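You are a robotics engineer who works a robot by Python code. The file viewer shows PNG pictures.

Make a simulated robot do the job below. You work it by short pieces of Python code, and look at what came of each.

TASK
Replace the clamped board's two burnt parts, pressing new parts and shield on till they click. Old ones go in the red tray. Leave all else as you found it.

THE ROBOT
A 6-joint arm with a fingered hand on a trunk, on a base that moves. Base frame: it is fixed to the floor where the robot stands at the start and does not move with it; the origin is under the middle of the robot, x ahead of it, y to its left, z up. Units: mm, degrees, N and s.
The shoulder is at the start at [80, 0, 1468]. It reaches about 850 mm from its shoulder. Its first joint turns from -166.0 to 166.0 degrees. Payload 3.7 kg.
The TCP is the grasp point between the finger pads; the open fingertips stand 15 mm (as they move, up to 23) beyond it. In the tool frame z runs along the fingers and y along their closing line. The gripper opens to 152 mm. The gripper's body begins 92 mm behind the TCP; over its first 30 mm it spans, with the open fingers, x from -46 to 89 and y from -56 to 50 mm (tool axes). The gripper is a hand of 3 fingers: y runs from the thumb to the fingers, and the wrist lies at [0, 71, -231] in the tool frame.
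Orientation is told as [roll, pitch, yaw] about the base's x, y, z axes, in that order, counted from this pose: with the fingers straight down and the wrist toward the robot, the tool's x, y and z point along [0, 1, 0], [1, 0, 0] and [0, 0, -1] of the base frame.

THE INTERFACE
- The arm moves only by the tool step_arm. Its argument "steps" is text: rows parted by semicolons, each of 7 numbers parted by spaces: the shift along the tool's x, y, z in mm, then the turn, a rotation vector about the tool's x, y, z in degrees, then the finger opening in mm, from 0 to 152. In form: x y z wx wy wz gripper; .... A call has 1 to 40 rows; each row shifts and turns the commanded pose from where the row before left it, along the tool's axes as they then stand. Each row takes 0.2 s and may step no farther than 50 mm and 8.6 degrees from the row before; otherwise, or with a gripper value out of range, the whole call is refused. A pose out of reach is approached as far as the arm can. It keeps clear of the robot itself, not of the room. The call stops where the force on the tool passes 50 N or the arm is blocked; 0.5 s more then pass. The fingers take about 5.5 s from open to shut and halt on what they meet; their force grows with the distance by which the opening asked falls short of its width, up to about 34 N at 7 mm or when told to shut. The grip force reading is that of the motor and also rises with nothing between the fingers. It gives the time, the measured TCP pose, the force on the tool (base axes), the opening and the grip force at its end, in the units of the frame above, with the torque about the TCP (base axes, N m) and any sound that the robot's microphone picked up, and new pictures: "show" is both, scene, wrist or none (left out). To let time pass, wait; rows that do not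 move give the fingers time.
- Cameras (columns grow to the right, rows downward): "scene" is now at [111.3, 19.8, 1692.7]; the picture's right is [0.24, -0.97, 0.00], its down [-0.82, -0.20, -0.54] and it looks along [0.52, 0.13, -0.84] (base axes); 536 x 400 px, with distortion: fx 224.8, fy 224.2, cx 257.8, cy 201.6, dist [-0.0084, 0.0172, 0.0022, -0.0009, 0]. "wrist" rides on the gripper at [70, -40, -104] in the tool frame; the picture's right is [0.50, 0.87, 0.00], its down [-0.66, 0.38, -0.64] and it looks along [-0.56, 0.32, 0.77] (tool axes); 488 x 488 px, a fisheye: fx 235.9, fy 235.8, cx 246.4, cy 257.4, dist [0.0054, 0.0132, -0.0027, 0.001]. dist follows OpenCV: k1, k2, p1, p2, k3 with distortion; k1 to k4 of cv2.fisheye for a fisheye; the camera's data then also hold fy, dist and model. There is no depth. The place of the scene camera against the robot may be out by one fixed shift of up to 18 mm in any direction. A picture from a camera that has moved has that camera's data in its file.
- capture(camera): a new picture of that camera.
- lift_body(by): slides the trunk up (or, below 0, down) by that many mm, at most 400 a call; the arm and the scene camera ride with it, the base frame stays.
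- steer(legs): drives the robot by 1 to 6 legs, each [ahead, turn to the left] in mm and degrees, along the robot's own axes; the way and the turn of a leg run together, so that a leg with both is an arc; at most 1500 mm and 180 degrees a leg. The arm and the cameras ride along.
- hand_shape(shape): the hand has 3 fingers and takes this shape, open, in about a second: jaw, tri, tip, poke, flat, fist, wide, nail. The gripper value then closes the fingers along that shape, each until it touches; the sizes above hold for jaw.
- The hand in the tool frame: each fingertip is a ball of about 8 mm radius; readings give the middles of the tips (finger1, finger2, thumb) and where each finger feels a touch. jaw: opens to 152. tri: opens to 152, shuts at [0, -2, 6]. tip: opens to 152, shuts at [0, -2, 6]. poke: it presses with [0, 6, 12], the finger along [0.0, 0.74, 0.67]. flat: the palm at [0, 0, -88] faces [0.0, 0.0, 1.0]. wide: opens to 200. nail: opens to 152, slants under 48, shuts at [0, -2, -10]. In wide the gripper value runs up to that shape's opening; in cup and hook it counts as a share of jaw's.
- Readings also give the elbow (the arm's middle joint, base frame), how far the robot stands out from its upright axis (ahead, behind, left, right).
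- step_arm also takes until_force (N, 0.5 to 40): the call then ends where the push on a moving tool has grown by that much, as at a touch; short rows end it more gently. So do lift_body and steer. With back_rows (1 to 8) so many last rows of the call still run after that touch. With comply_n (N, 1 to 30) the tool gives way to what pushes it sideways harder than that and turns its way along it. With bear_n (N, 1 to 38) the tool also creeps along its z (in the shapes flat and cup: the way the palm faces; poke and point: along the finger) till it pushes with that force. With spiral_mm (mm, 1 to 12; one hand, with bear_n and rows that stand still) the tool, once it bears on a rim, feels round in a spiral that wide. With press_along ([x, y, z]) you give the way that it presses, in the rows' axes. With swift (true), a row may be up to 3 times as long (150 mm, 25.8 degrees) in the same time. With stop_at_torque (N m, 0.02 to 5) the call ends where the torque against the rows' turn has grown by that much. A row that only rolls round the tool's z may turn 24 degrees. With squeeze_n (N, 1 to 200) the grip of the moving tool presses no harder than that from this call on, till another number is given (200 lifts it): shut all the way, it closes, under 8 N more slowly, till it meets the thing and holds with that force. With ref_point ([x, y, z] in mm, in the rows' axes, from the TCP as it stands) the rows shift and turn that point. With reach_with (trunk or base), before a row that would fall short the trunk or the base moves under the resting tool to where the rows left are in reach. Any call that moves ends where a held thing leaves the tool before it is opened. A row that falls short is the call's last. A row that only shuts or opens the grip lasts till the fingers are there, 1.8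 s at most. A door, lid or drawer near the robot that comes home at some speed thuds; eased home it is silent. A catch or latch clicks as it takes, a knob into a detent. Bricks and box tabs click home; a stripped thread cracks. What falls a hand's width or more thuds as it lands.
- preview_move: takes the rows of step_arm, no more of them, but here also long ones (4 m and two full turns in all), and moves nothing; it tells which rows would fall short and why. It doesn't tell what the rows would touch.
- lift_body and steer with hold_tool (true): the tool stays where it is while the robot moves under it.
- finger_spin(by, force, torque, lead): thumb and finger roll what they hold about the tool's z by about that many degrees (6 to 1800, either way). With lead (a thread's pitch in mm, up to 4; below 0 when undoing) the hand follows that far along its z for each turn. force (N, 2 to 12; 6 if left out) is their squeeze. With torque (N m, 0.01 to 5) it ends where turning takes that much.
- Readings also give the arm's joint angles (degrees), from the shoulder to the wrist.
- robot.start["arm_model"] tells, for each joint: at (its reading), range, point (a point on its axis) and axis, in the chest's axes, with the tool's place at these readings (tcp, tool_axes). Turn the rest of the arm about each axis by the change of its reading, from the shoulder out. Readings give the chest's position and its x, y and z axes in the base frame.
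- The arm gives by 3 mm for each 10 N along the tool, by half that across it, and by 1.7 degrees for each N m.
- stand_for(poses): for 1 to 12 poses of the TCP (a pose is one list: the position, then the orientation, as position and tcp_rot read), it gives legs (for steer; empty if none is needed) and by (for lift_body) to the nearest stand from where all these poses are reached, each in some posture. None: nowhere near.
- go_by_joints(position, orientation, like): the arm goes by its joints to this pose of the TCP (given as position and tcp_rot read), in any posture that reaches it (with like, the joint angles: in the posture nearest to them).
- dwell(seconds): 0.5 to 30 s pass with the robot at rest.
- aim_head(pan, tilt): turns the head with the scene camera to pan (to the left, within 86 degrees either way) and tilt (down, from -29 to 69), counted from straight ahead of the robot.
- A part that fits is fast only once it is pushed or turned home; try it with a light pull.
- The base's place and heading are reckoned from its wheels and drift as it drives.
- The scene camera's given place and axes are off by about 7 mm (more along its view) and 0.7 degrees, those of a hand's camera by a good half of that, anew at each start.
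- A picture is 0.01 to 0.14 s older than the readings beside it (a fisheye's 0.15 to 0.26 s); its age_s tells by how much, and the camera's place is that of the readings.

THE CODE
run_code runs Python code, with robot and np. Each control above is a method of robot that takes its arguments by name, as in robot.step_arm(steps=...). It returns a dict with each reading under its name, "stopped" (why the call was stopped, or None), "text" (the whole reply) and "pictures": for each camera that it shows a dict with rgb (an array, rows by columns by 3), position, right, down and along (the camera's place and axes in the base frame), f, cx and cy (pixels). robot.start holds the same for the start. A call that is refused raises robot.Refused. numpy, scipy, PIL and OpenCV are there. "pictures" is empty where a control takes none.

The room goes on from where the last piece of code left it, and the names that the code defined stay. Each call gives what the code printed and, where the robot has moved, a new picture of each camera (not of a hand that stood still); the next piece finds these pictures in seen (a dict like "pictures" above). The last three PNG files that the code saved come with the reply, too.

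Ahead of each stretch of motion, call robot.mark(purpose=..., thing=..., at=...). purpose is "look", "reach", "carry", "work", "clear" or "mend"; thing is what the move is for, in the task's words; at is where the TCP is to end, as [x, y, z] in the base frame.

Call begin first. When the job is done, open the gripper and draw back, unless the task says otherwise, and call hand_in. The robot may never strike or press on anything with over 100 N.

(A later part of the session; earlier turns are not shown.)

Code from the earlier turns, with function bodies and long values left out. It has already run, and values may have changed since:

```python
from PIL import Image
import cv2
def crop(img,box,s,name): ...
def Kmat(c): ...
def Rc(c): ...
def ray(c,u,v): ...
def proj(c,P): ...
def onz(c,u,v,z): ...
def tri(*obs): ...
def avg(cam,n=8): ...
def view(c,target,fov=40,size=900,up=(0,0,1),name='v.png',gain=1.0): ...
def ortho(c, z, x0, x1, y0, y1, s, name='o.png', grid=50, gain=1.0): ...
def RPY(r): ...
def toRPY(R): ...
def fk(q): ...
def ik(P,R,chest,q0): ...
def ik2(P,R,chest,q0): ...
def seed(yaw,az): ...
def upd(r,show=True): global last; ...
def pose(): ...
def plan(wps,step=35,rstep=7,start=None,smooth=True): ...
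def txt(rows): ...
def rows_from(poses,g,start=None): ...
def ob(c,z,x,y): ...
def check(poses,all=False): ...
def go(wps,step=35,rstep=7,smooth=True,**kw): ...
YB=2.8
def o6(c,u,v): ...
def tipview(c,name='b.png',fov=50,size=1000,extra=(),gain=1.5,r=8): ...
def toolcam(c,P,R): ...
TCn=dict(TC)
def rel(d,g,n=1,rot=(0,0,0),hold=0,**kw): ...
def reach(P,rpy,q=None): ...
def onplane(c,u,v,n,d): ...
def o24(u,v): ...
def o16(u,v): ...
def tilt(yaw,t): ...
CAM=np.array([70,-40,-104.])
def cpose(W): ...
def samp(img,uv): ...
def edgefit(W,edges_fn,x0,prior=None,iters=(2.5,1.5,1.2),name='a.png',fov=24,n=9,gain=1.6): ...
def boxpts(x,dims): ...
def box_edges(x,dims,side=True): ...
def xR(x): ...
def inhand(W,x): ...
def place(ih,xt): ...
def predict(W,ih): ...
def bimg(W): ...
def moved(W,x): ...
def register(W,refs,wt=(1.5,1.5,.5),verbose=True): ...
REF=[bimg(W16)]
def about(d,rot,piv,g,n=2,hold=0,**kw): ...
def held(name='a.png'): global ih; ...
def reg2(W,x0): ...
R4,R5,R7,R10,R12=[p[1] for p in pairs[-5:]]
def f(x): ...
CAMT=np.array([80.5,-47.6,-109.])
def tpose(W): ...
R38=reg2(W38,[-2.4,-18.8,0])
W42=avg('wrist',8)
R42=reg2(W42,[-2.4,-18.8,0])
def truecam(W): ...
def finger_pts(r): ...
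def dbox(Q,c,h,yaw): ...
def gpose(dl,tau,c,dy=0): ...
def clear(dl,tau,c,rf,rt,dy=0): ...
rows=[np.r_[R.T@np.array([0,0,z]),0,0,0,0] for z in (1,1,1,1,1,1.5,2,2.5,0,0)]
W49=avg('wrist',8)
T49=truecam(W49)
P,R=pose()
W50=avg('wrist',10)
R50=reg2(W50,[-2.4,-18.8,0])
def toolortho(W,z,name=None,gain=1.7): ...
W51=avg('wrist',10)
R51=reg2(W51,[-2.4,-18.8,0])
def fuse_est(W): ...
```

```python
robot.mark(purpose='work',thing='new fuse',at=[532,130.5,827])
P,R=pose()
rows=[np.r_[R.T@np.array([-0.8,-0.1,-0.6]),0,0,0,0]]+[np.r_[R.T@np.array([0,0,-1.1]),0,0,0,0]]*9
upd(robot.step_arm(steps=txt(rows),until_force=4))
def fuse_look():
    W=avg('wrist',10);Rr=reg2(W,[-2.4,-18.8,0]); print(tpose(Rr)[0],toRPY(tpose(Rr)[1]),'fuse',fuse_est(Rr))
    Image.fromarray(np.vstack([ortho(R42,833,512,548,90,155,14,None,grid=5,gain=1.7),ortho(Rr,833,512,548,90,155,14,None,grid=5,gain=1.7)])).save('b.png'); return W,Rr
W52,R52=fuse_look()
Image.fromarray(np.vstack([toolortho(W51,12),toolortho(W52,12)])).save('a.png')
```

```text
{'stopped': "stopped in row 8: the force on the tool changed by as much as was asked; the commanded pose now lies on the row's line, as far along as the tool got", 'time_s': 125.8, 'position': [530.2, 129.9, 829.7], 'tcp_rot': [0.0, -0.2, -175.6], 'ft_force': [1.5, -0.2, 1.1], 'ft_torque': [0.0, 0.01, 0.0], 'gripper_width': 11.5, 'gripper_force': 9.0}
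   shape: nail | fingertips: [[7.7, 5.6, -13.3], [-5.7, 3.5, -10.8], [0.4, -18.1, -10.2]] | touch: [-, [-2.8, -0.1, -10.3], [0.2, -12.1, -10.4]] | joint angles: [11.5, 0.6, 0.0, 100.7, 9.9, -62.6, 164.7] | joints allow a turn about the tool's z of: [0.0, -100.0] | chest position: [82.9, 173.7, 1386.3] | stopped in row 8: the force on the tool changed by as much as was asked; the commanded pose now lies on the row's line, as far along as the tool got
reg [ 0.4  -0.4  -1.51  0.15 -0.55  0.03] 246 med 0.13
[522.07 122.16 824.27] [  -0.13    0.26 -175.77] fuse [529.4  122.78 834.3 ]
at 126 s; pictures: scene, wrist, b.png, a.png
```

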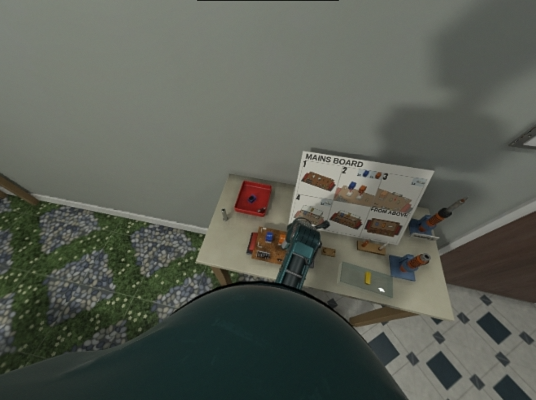

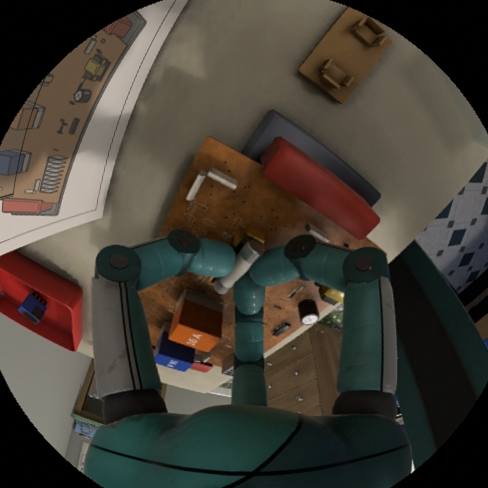

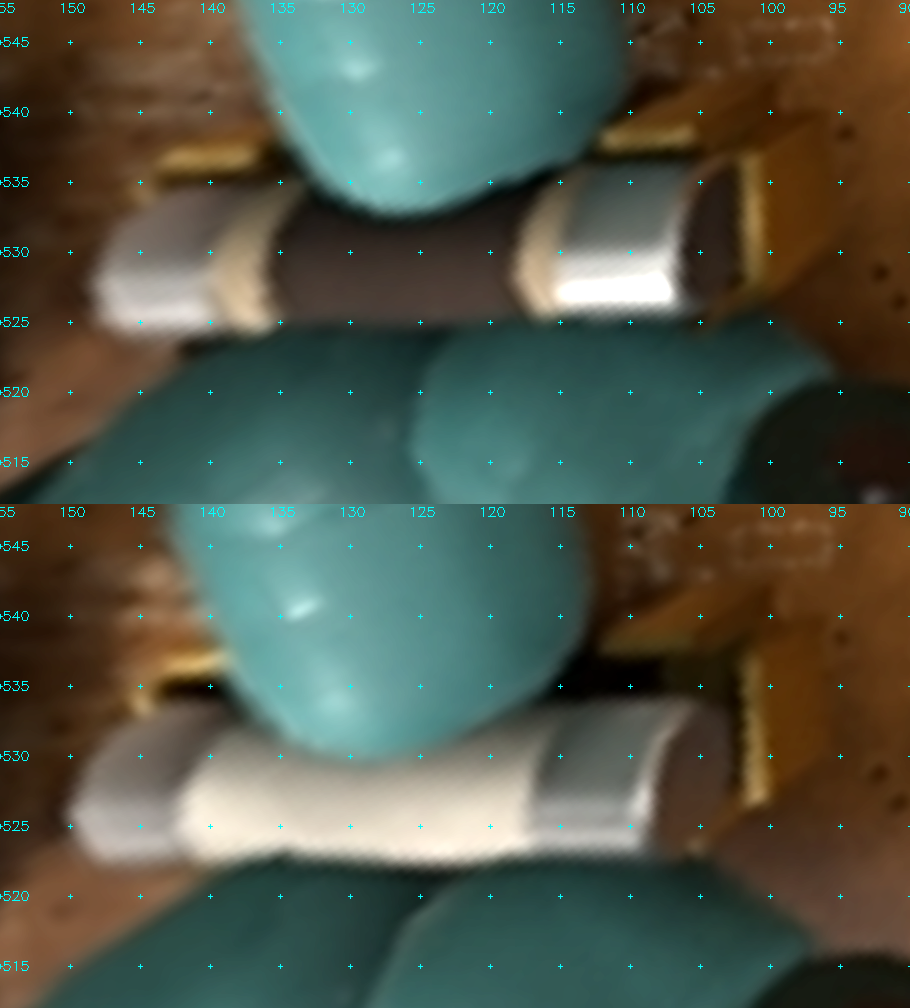

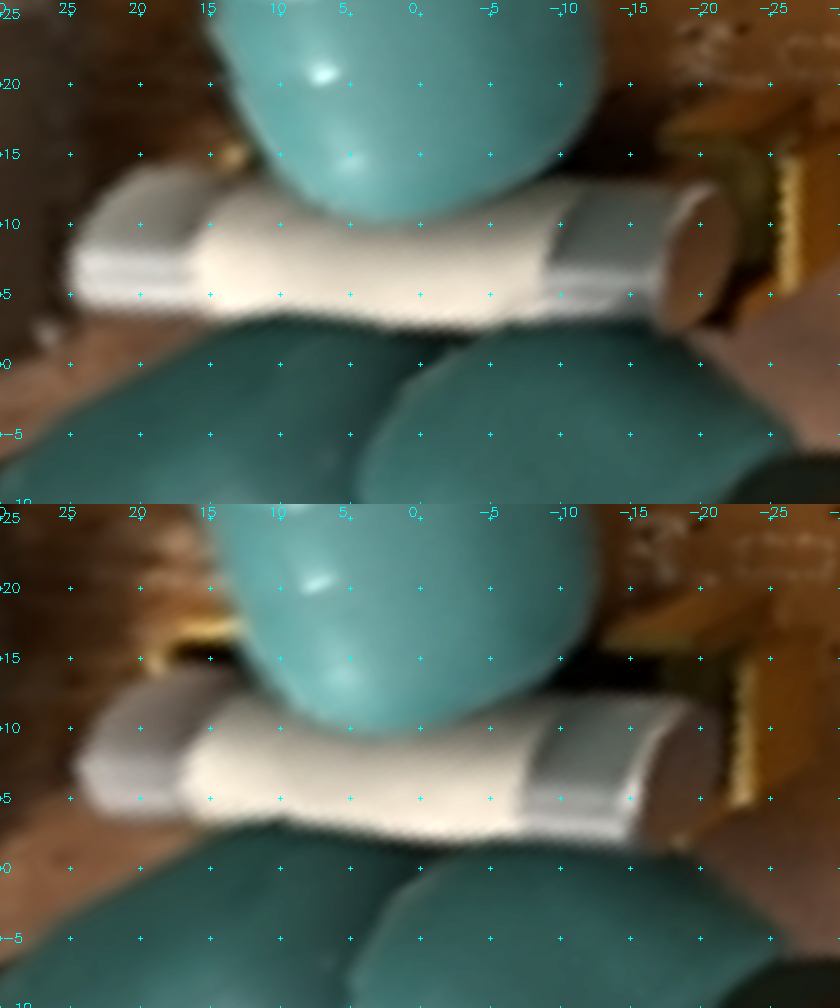

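```python
P,R=pose()
rows=[np.r_[R.T@np.array([1.6,0.1,-0.2]),0,0,0,0]]+[np.r_[R.T@np.array([0,0,-0.9]),0,0,0,0]]*6+[[0]*7]*2
upd(robot.step_arm(steps=txt(rows),until_force=9,squeeze_n=14))
W53,R53=fuse_look()
```

```text
{'stopped': "stopped in row 6: the force on the tool changed by as much as was asked; the commanded pose now lies on the row's line, as far along as the tool got", 'time_s': 127.5, 'position': [530.5, 129.9, 829.6], 'tcp_rot': [0.0, -0.2, -175.9], 'ft_force': [-3.5, 0.7, 2.4], 'ft_torque': [-0.05, -0.02, -0.01], 'gripper_width': 10.8, 'gripper_force': 13.9}
   shape: nail | fingertips: [[7.7, 5.6, -13.3], [-5.3, 2.5, -11.9], [0.4, -18.1, -10.2]] | touch: [[6.0, 2.1, -9.0], [-3.0, -0.4, -9.5], [-0.1, -11.9, -10.6]] | joint angles: [11.4, 0.8, 0.0, 100.3, 9.8, -62.5, 164.8] | joints allow a turn about the tool's z of: [0.0, -100.0] | chest position: [81.2, 172.4, 1386.5] | stopped in row 6: the force on the tool changed by as much as was asked; the commanded pose now lies on the row's line, as far along as the tool got
reg [ 0.29 -0.33 -1.43  0.14 -0.54  0.05] 243 med 0.12
[522.2  122.17 824.38] [  -0.08    0.25 -175.82] fuse [529.53 122.79 834.41]
at 127 s; pictures: scene, wrist, b.png
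```

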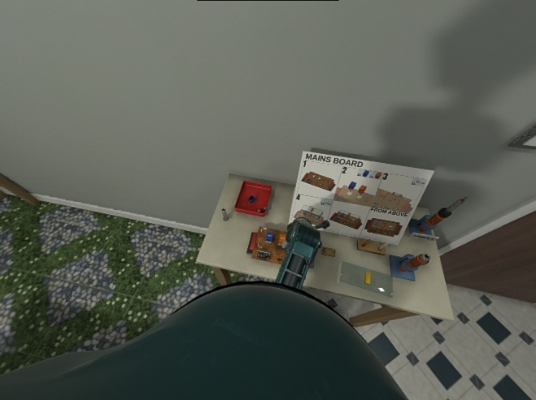

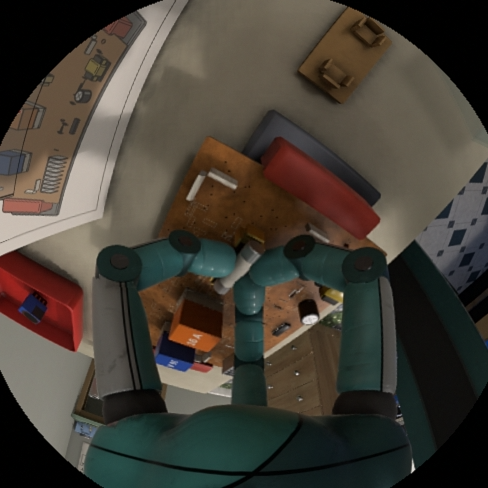

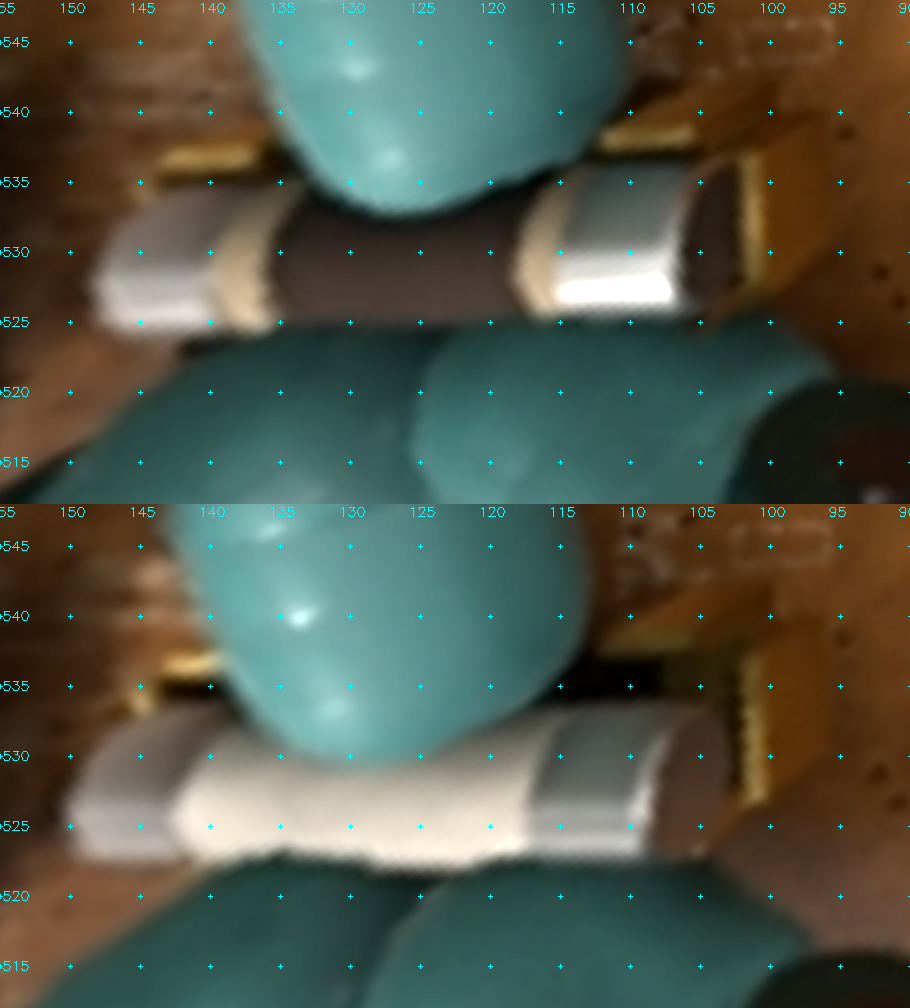

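```python
P,R=pose()
upd(robot.step_arm(steps=txt([np.r_[R.T@np.array([-0.6,0,0.5]),0,0,0,0],[0,0,0,0,0,0,27]])))
W54,R54=fuse_look()
```

```text
{'stopped': None, 'time_s': 129.2, 'position': [533.3, 130.0, 830.6], 'tcp_rot': [0.0, -0.2, -175.6], 'ft_force': [-0.2, 0.0, -0.4], 'ft_torque': [0.01, -0.04, 0.01], 'gripper_width': 29.6, 'gripper_force': 0.1}
   shape: nail | fingertips: [[20.3, 10.0, -10.0], [-19.5, 10.8, -10.5], [-0.4, -22.9, -9.8]] | joint angles: [11.5, 1.0, 0.0, 100.2, 9.9, -62.6, 164.7] | joints allow a turn about the tool's z of: [0.0, -100.0] | chest position: [82.1, 173.2, 1385.0]
reg [ 0.13  0.   -2.15  0.06 -0.38 -0.04] 318 med 0.11
[524.88 121.74 824.41] [  -0.12    0.14 -175.78] fuse [532.23 122.36 834.43]
at 129 s; pictures: scene, wrist, b.png
```

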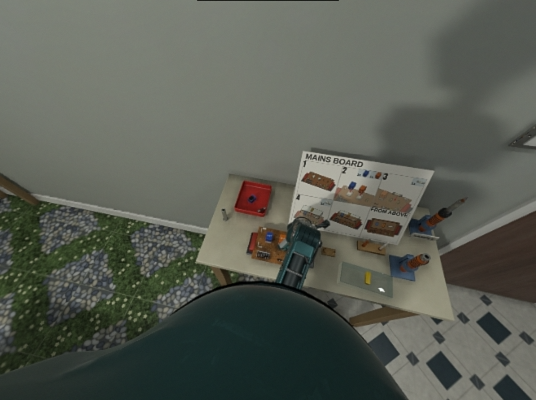

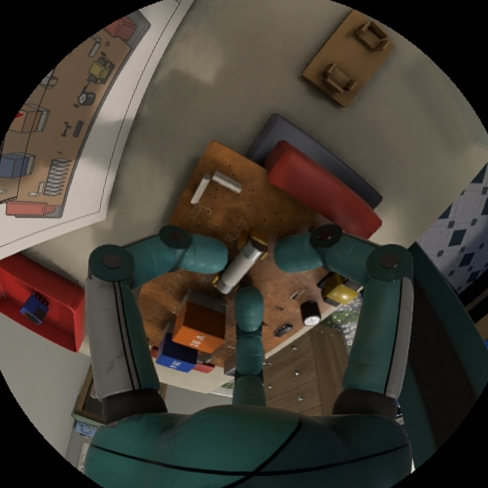

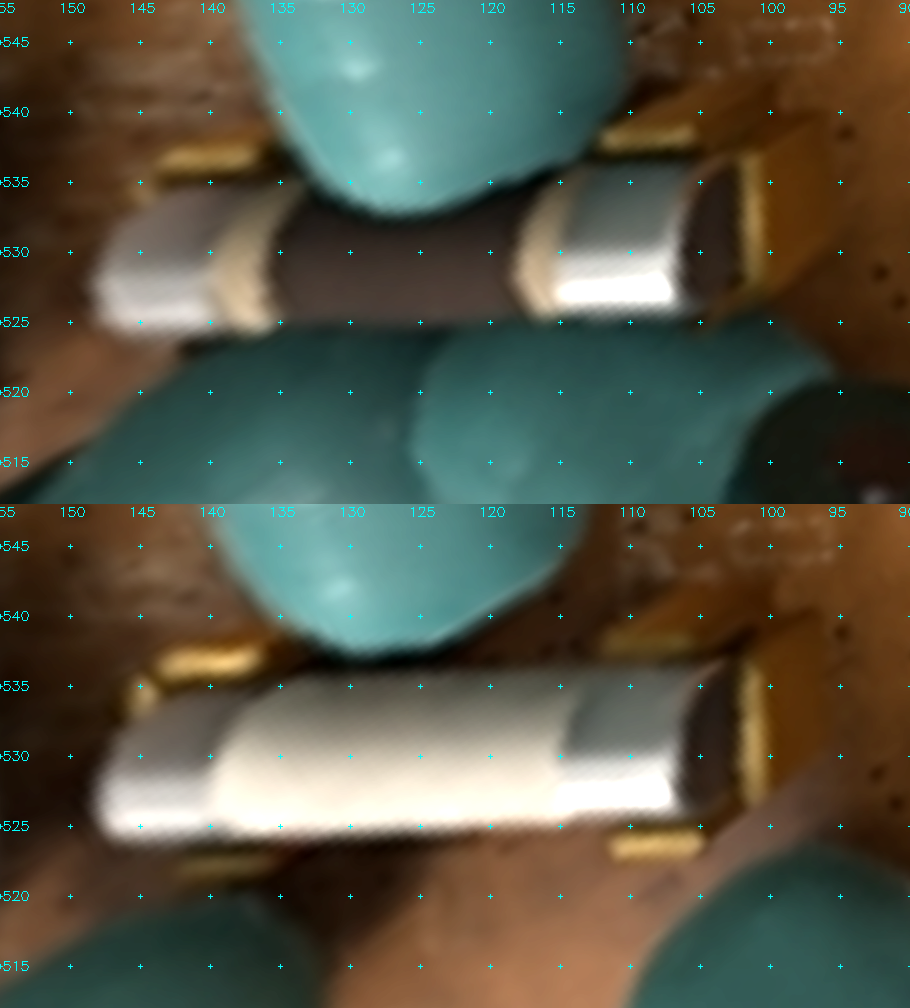

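```python
robot.mark(purpose='work',thing='new fuse',at=[543.3,131,840])
P,R=pose()
rows=[np.r_[R.T@np.array(d),0,0,0,g] for d,g in (([0,0,6],27),([0,0.3,8],27),([2,0.4,4],27),([4,0.3,1],0),([3.8,0.1,0],0),([0,0,0],0))]
upd(robot.step_arm(steps=txt(rows),squeeze_n=8))
W55=avg('wrist',8);R55=reg2(W55,[-2.4,-18.8,0]); print(tpose(R55)[0])
d=np.array([535.0,122.9,0])-tpose(R55)[0]; d[2]=-1.5; print(d)
P,R=pose()
rows=[np.r_[R.T@d,0,0,0,0]]+[np.r_[R.T@np.array([0,0,-1.3]),0,0,0,0]]*13
upd(robot.step_arm(steps=txt(rows),until_force=10))
W56,R56=fuse_look()
```

```text
{'stopped': None, 'time_s': 130.8, 'position': [543.1, 131.6, 850.1], 'tcp_rot': [0.0, -0.2, -175.6], 'ft_force': [0.1, -0.2, -0.1], 'ft_torque': [-0.01, 0.0, -0.02], 'gripper_width': 5.9, 'gripper_force': 0.1}
   shape: nail | fingertips: [[8.9, 5.2, -9.1], [-9.6, 5.2, -10.1], [-0.1, -10.5, -9.2]] | joint angles: [10.9, 2.8, 0.0, 102.0, 9.3, -66.1, 165.9] | joints allow a turn about the tool's z of: [0.0, -100.0] | chest position: [82.2, 173.2, 1385.0]
reg [ 0.   -0.12  0.43  0.01 -0.48 -0.1 ] 366 med 0.12
[534.5  123.56 843.4 ]
[ 0.5  -0.66 -1.5 ]
{'stopped': "stopped in row 12: the force on the tool changed by as much as was asked; the commanded pose now lies on the row's line, as far along as the tool got", 'time_s': 133.7, 'position': [544.0, 129.8, 841.3], 'tcp_rot': [0.0, -0.2, -175.6], 'ft_force': [0.7, 0.3, 1.7], 'ft_torque': [-0.05, -0.02, 0.04], 'gripper_width': 0.0, 'gripper_force': 2.5}
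   shape: nail | fingertips: [[7.1, 3.8, -8.9], [-6.5, 3.8, -10.1], [0.2, -8.3, -9.3]] | joint angles: [11.1, 3.0, 0.0, 100.2, 9.5, -64.4, 165.5] | joints allow a turn about the tool's z of: [0.0, -100.0] | chest position: [82.2, 173.3, 1384.9] | heard: snap | stopped in row 12: the force on the tool changed by as much as was asked; the commanded pose now lies on the row's line, as far along as the tool got
reg [ 1.72  1.22 -1.11  0.06 -0.39  0.02] 274 med 0.12
[536.44 122.04 835.19] [  -0.08    0.14 -175.75] fuse [543.79 122.67 845.21]
at 134 s; pictures: scene, wrist, b.png
```

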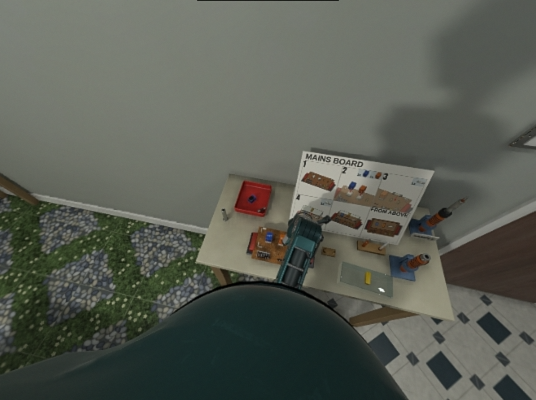

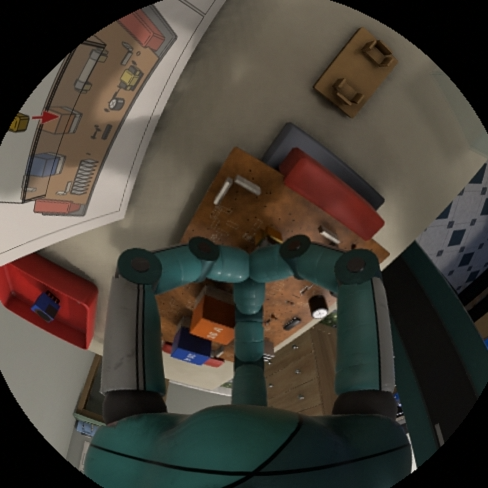

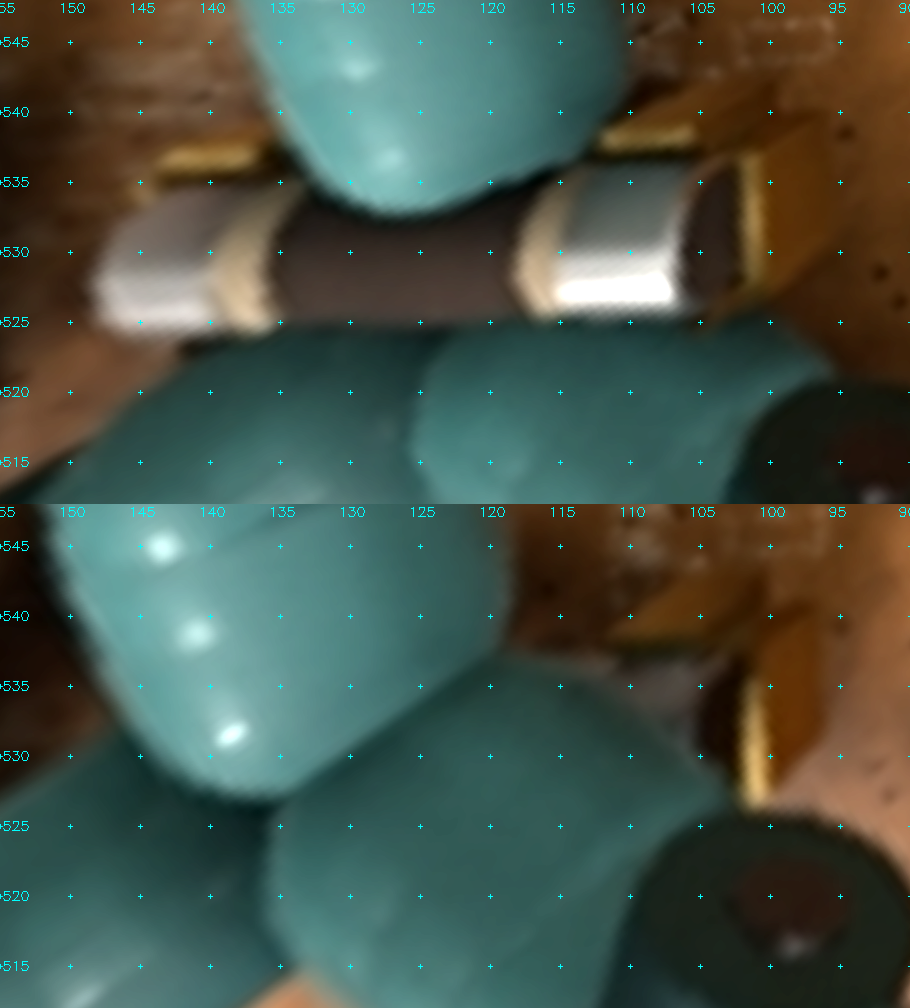

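```python
robot.mark(purpose='clear',thing='new fuse',at=[544,130,880])
upd(robot.lift_body(by=38))
W57=avg('wrist',8);R57=reg2(W57,[-2.4,-18.8,0])
Image.fromarray(np.vstack([ortho(R38,833,505,555,85,165,10,None,grid=5,gain=1.5),ortho(R57,833,505,555,85,165,10,None,grid=5,gain=1.5)])).save('b.png')
robot.mark(purpose='reach',thing='shield',at=[477.6,-130,839])
go([([520,-20,884],[0,0,-125],37),([480,-124,874],[0,0,-95],37),([477.6,-130,862],[0,0,-92.5],37)],step=26,rstep=7)
W58=avg('wrist',8);T58=truecam(W58); print(cpose(W58)[0],T58['position'])
ortho(T58,841,420,560,-220,0,6,'a.png',grid=10,gain=1.5);
```

```text
{'stopped': None, 'time_s': 134.8, 'position': [543.5, 130.6, 877.7], 'tcp_rot': [0.0, -0.3, -175.6], 'ft_force': [0.4, 0.1, -0.1], 'ft_torque': [0.02, 0.05, 0.03], 'gripper_width': 0.0, 'gripper_force': 3.3}
   shape: nail | fingertips: [[7.1, 3.8, -8.9], [-6.5, 3.8, -10.1], [0.2, -8.3, -9.3]] | joint angles: [11.0, 2.8, 0.0, 99.9, 9.5, -64.1, 165.5] | chest position: [84.3, 172.5, 1424.2]
reg [-0.37  1.07  0.63  0.11 -0.31 -0.11] 369 med 0.08
{'stopped': None, 'time_s': 138.1, 'position': [476.4, -130.4, 863.3], 'tcp_rot': [0.3, 0.1, -92.6], 'ft_force': [-0.1, -0.1, -0.1], 'ft_torque': [0.01, 0.02, 0.05], 'gripper_width': 37.9, 'gripper_force': 0.0}
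   shape: nail | fingertips: [[23.9, 14.8, -9.9], [-23.3, 13.0, -10.5], [0.1, -27.5, -9.2]] | joint angles: [52.5, 37.4, 0.0, 42.1, 27.4, -109.2, 44.1] | joints allow a turn about the tool's z of: [120.0, -220.0] | chest position: [84.1, 172.2, 1424.1]
[ 477.51 -128.43  862.67] [559.51 -84.69 972.17]
at 138 s; pictures: scene, wrist, b.png, a.png
```

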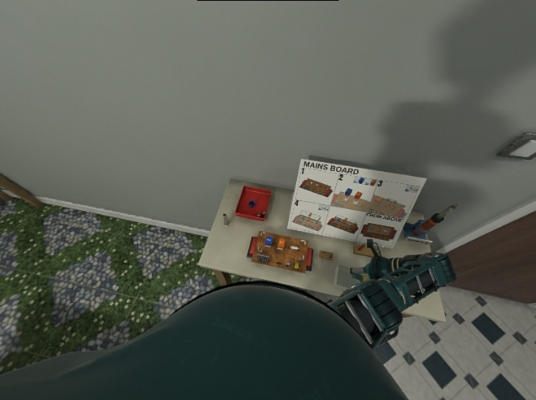

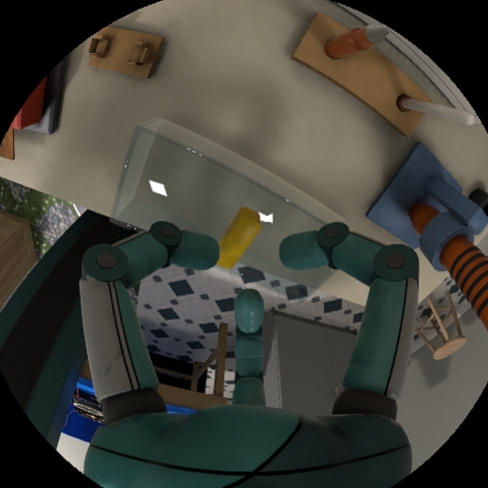

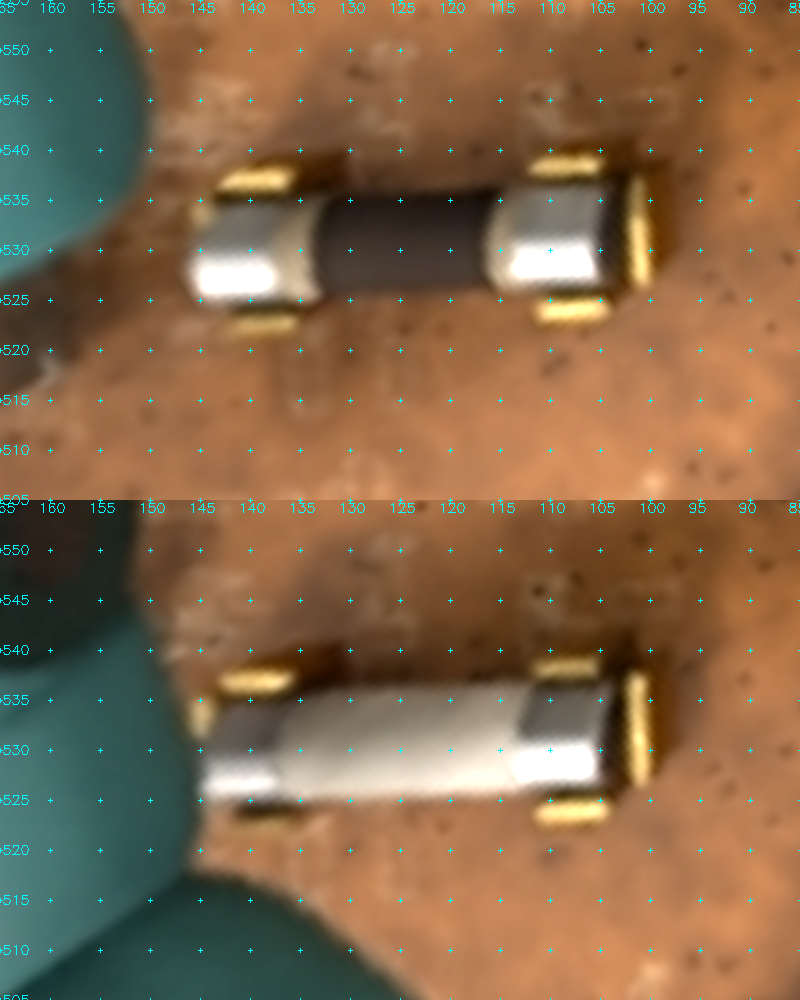

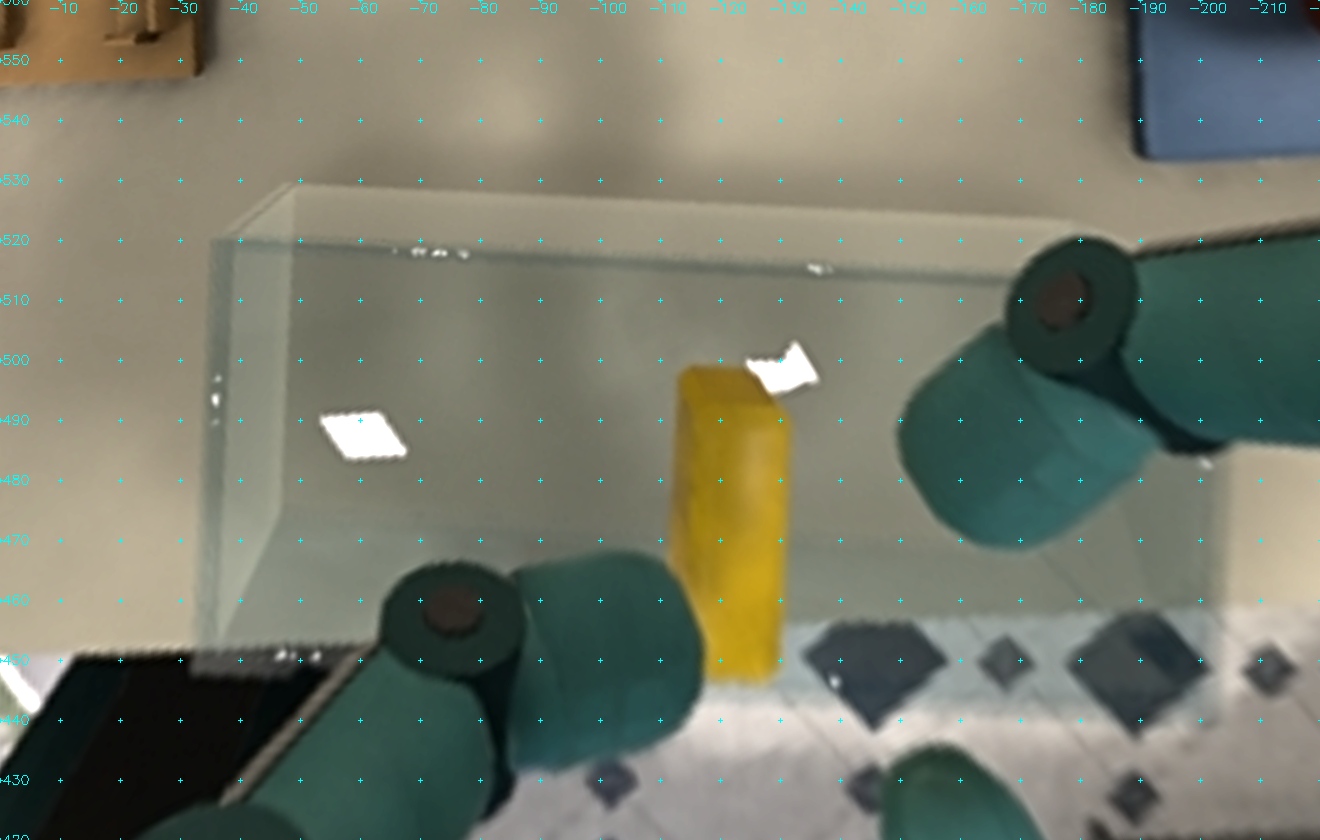

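```python
P,R=pose()
rows=[np.r_[R.T@np.array([1.8,-0.5,-5]),0,0,0,37]]+[np.r_[R.T@np.array([0,0,-z]),0,0,0,37] for z in (5,5,4,2,1.5,1.5,1.2,1.2,1.2)]
upd(robot.step_arm(steps=txt(rows),until_force=2))
W59=avg('wrist',6); print(cpose(W59)[0])
upd(robot.step_arm(steps=txt([[0]*7]*6),squeeze_n=14,bear_n=2))
W60=avg('wrist',8);T60=truecam(W60); print(cpose(W60)[0],toRPY(cpose(W60)[1]),T60['position'])
ortho(T60,841,420,560,-220,0,6,'a.png',grid=10,gain=1.5);v=tipview(W60)
```

```text
{'stopped': "stopped in row 10: the force on the tool changed by as much as was asked; the commanded pose now lies on the row's line, as far along as the tool got", 'time_s': 140.5, 'position': [479.1, -131.1, 839.1], 'tcp_rot': [0.2, 0.2, -92.7], 'ft_force': [-0.6, -1.3, 1.7], 'ft_torque': [0.0, -0.01, -0.02], 'gripper_width': 37.4, 'gripper_force': 0.0}
   shape: nail | fingertips: [[23.4, 12.7, -10.2], [-23.3, 13.0, -10.5], [0.1, -27.5, -9.2]] | touch: [-, [-21.1, 11.9, -1.9], -] | joint angles: [52.3, 43.8, 0.0, 23.5, 26.1, -98.1, 38.7] | joints allow a turn about the tool's z of: [120.0, 0.0] | chest position: [83.8, 172.5, 1424.1] | stopped in row 10: the force on the tool changed by as much as was asked; the commanded pose now lies on the row's line, as far along as the tool got
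[ 479.61 -130.05  837.45]
{'stopped': None, 'time_s': 144.2, 'position': [479.2, -130.6, 839.1], 'tcp_rot': [0.2, 0.1, -92.7], 'ft_force': [-0.5, 0.8, 4.2], 'ft_torque': [-0.04, 0.03, -0.04], 'gripper_width': 11.1, 'gripper_force': 14.3}
   mean force: [-0.49, 0.68, 2.63] | shape: nail | fingertips: [[5.9, 4.2, -10.6], [-5.3, 3.7, -11.2], [-1.0, -23.2, -9.8]] | touch: [[1.8, 0.0, -5.8], -, [-0.2, -17.7, -8.0]] | joint angles: [52.3, 43.7, 0.0, 23.6, 26.1, -98.1, 38.8] | joints allow a turn about the tool's z of: [120.0, 0.0] | chest position: [83.0, 172.3, 1425.3]
[ 479.44 -130.42  837.75] [  0.24  -0.06 -92.67] [561.62 -86.49 947.04]
at 144 s; pictures: scene, wrist, a.png, b.png
```

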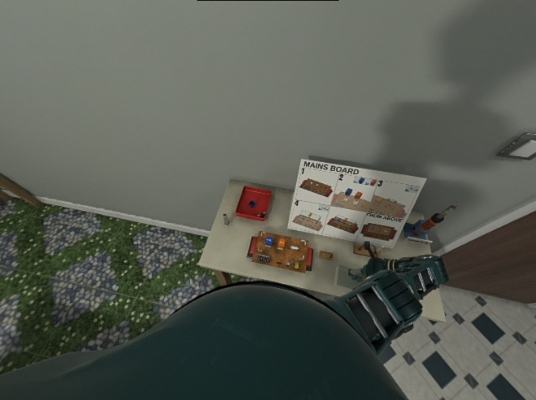

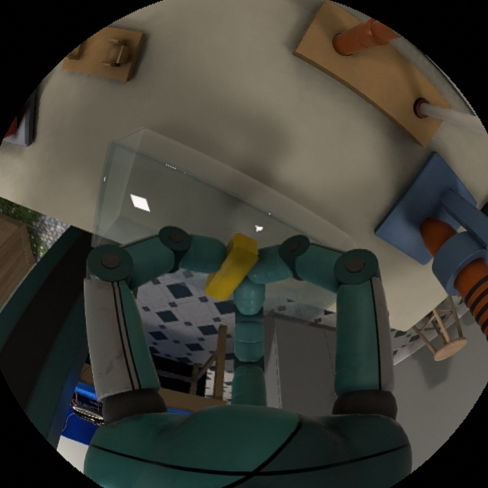

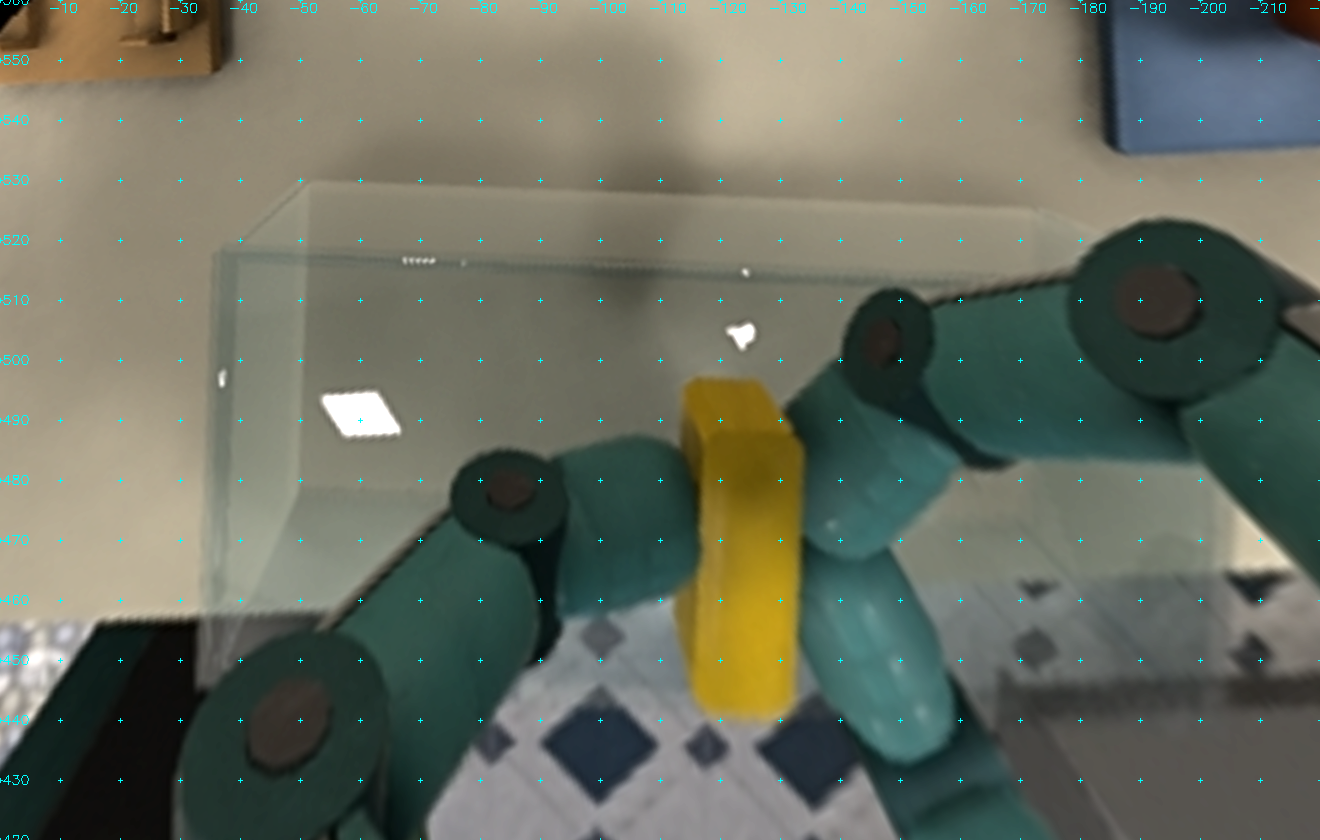

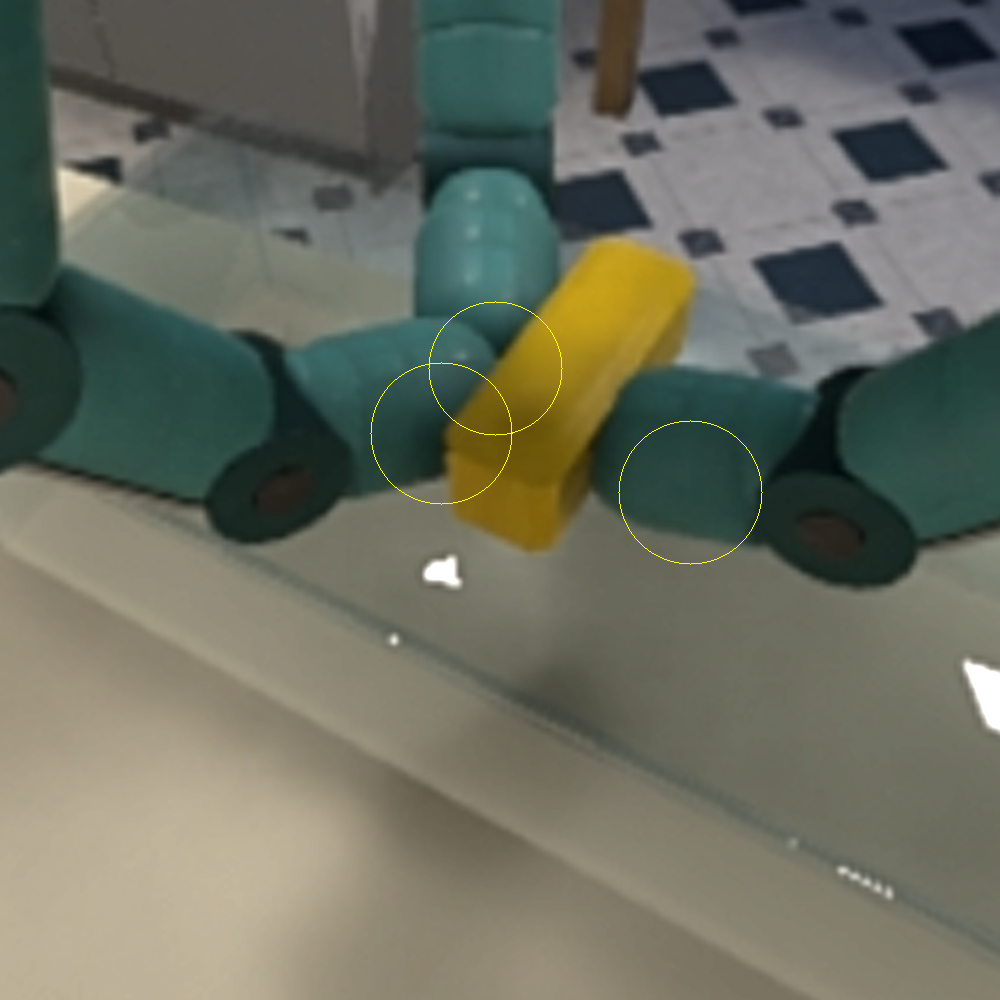

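```python
robot.mark(purpose='carry',thing='shield',at=[539.8,172,865])
go([([480,-128,866],[0,0,-93],0),([520,-45,892],[0,0,-97],0),([536,70,908],[0,0,-97],0),([539.8,172,909],[0,0,YB-90],0),([539.8,172,886],[0,0,YB-90],0)],step=18,rstep=4)
W61=avg('wrist',12)
REFS=REF+[bimg(R12)]
R61=register(W61,REFS); print(tpose(R61)[0],toRPY(tpose(R61)[1]),R61['position'])
ortho(R61,831,470,590,60,290,6.5,'a.png',grid=10,gain=1.6)
Image.fromarray(np.hstack([cv2.resize(np.clip(W['rgb'][110:330,80:390]*1.7,0,255).astype(np.uint8),None,fx=2.5,fy=2.5,interpolation=cv2.INTER_CUBIC) for W in (W60,W61)])).save('b.png')
```

```text
{'stopped': None, 'time_s': 148.9, 'position': [539.4, 171.6, 883.9], 'tcp_rot': [0.0, 0.1, -87.3], 'ft_force': [0.1, 0.0, -1.4], 'ft_torque': [-0.01, -0.02, -0.01], 'gripper_width': 10.5, 'gripper_force': 14.4}
   shape: nail | fingertips: [[5.9, 4.2, -10.6], [-5.6, 4.3, -9.9], [-1.0, -23.2, -9.8]] | touch: [[1.7, -0.5, -6.1], -, [0.2, -17.7, -8.1]] | joint angles: [12.9, 15.2, 0.0, 84.6, 40.6, -106.5, 85.8] | joints allow a turn about the tool's z of: [80.0, -10.0] | chest position: [83.2, 172.1, 1423.5]
reg [ 1.19  0.22  1.71 -0.01 -0.   -0.03] 159 med 0.05
[530.02 164.56 881.11] [ -0.15   0.01 -87.21] [608.39 216.02 989.91]
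at 149 s; pictures: scene, wrist, a.png, b.png
```

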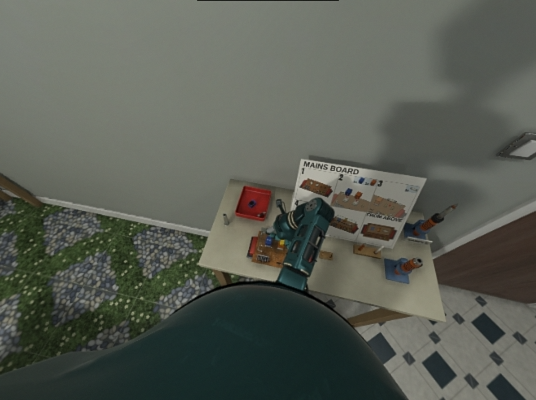

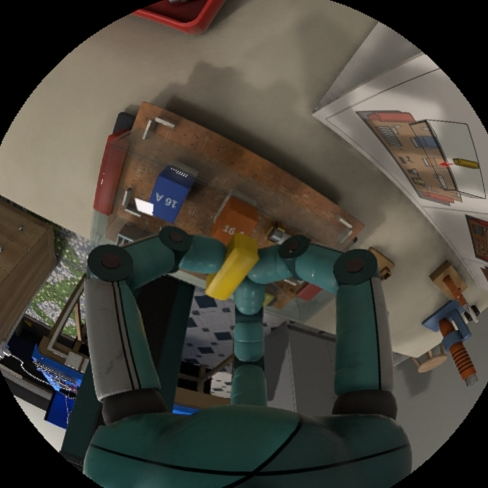

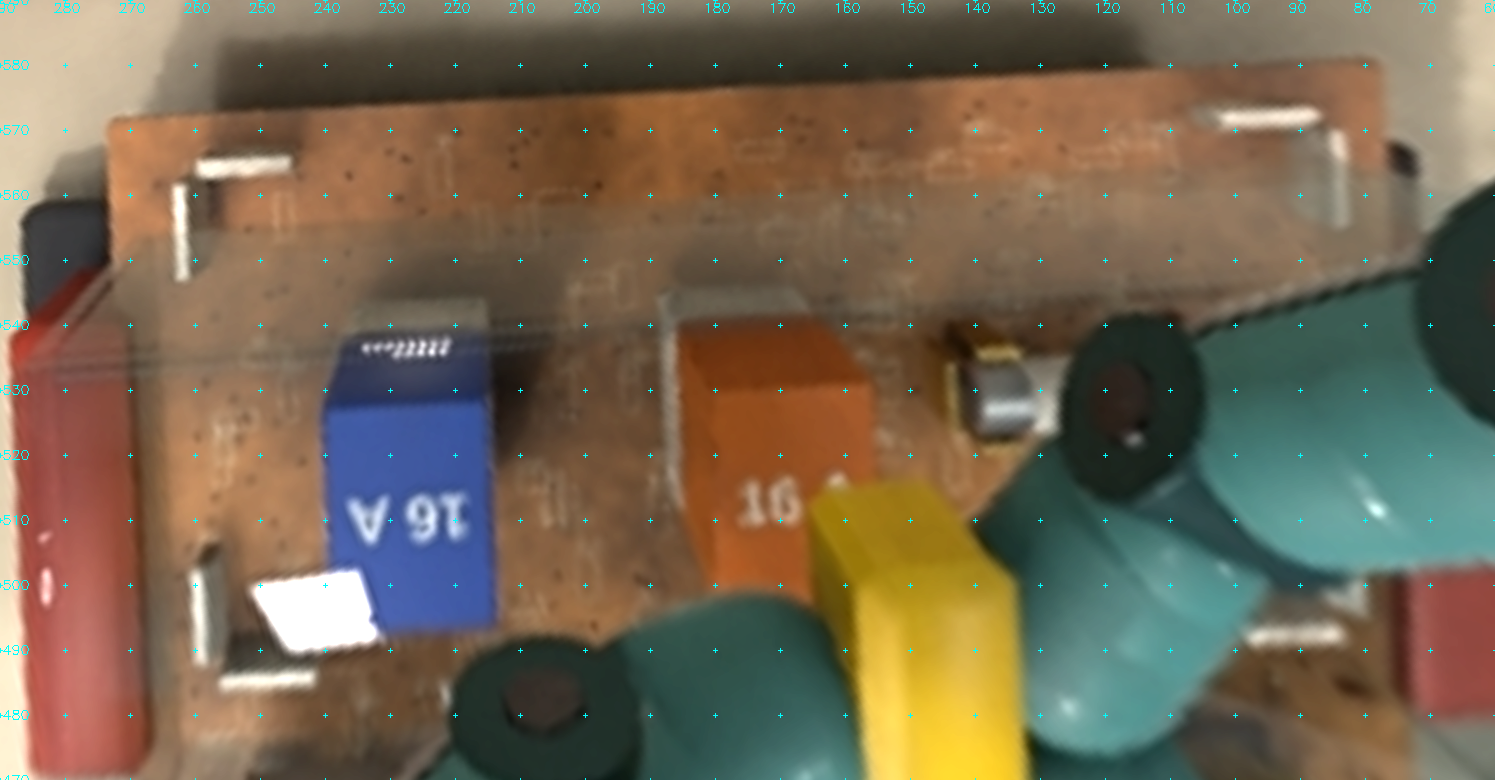

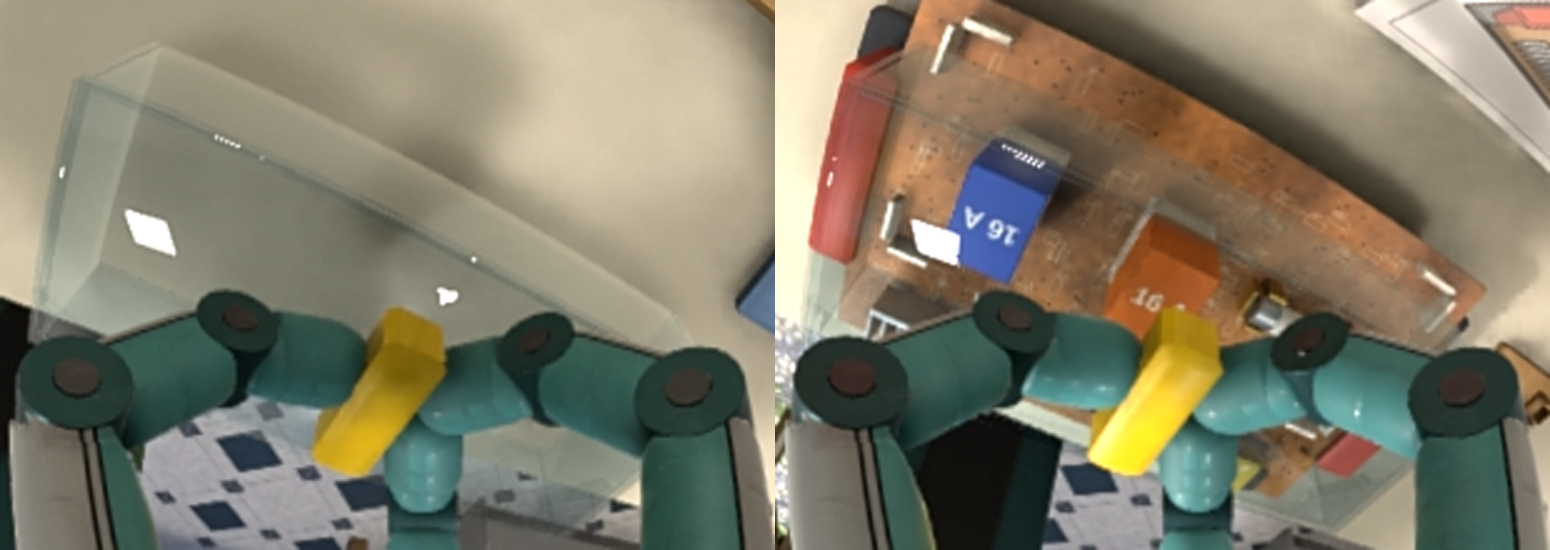

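```python
def sh_edges(x,dm,full=False):
    c=boxpts(x,dm)
    E=[(c(1,1,1),c(1,-1,1),.04,.5),(c(1,1,1),c(1,-1,1),.5,.96),(c(1,1,0),c(-1,1,0),.05,.9),(c(1,1,0),c(1,1,1),.1,.9),(c(1,-1,0),c(1,-1,1),.1 if full else .7,.95),(c(1,-1,0),c(-1,-1,0),.75,.97),(c(-1,-1,0),c(-1,1,0),.02,.09)]
    return E
def overlay(W,x,dm,name,s=4.5,gain=1.7,box=(85,95,400,345)):
    im=cv2.resize(np.clip(W['rgb'][box[1]:box[3],box[0]:box[2]]*gain,0,255).astype(np.uint8),None,fx=s,fy=s,interpolation=cv2.INTER_CUBIC); c=boxpts(np.array(x,float),dm)
    for i in(-1,1):
        for j in(-1,1):
            for k in(0,1): cv2.circle(im,tuple(((proj(W,c(i,j,k))-box[:2]+.5)*s).round().astype(int)),3,(255,0,255),1)
    Image.fromarray(im).save(name)
x60=edgefit(T60,lambda x:sh_edges(x,[x[6],174,x[7]]),[479,-120.5,840.5,0,0,-2.3,73.5,38],prior=lambda x:x[3:5]*2,name=None,n=20); print(x60)
overlay(T60,x60[0],[x60[0][6],174,x60[0][7]],'a.png')
overlay(R4,[528.5,171.8,862,0,0,2.8],[74,174,38],'b.png',box=(85,75,400,325))
DS=[x60[0][6],174,x60[0][7]]
def inhand2(W,x):
    P,R=tpose(W); return R.T@(x[:3]-P),R.T@xR(x)
def predict2(W,ih):
    d=dict(W); d['position']=W['position']-cpose(W)[1]@(CAMT-CAM); return predict(d,ih)
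ihs=inhand2(T60,x60[0]); xp=predict2(R61,ihs); print(ihs[0],xp)
x61=edgefit(R61,lambda x:sh_edges(x,DS),xp,name=None,n=20,iters=(2.5,1.5,1.2)); print(x61)
overlay(R61,x61[0],DS,'c.png')
```

```text
(array([ 478.83, -120.67,  840.38,    0.03,   -0.24,   -2.18,   70.82,   41.21]), 0.32087498166316775, 131)
[-1.06 -9.72 -2.64] [528.5  174.21 883.75   0.1    0.16   3.28]
(array([528.01, 174.7 , 884.26,   1.19,  -0.45,   2.99]), 0.41221449753019634, 115)
at 149 s; pictures: a.png, b.png, c.png
```

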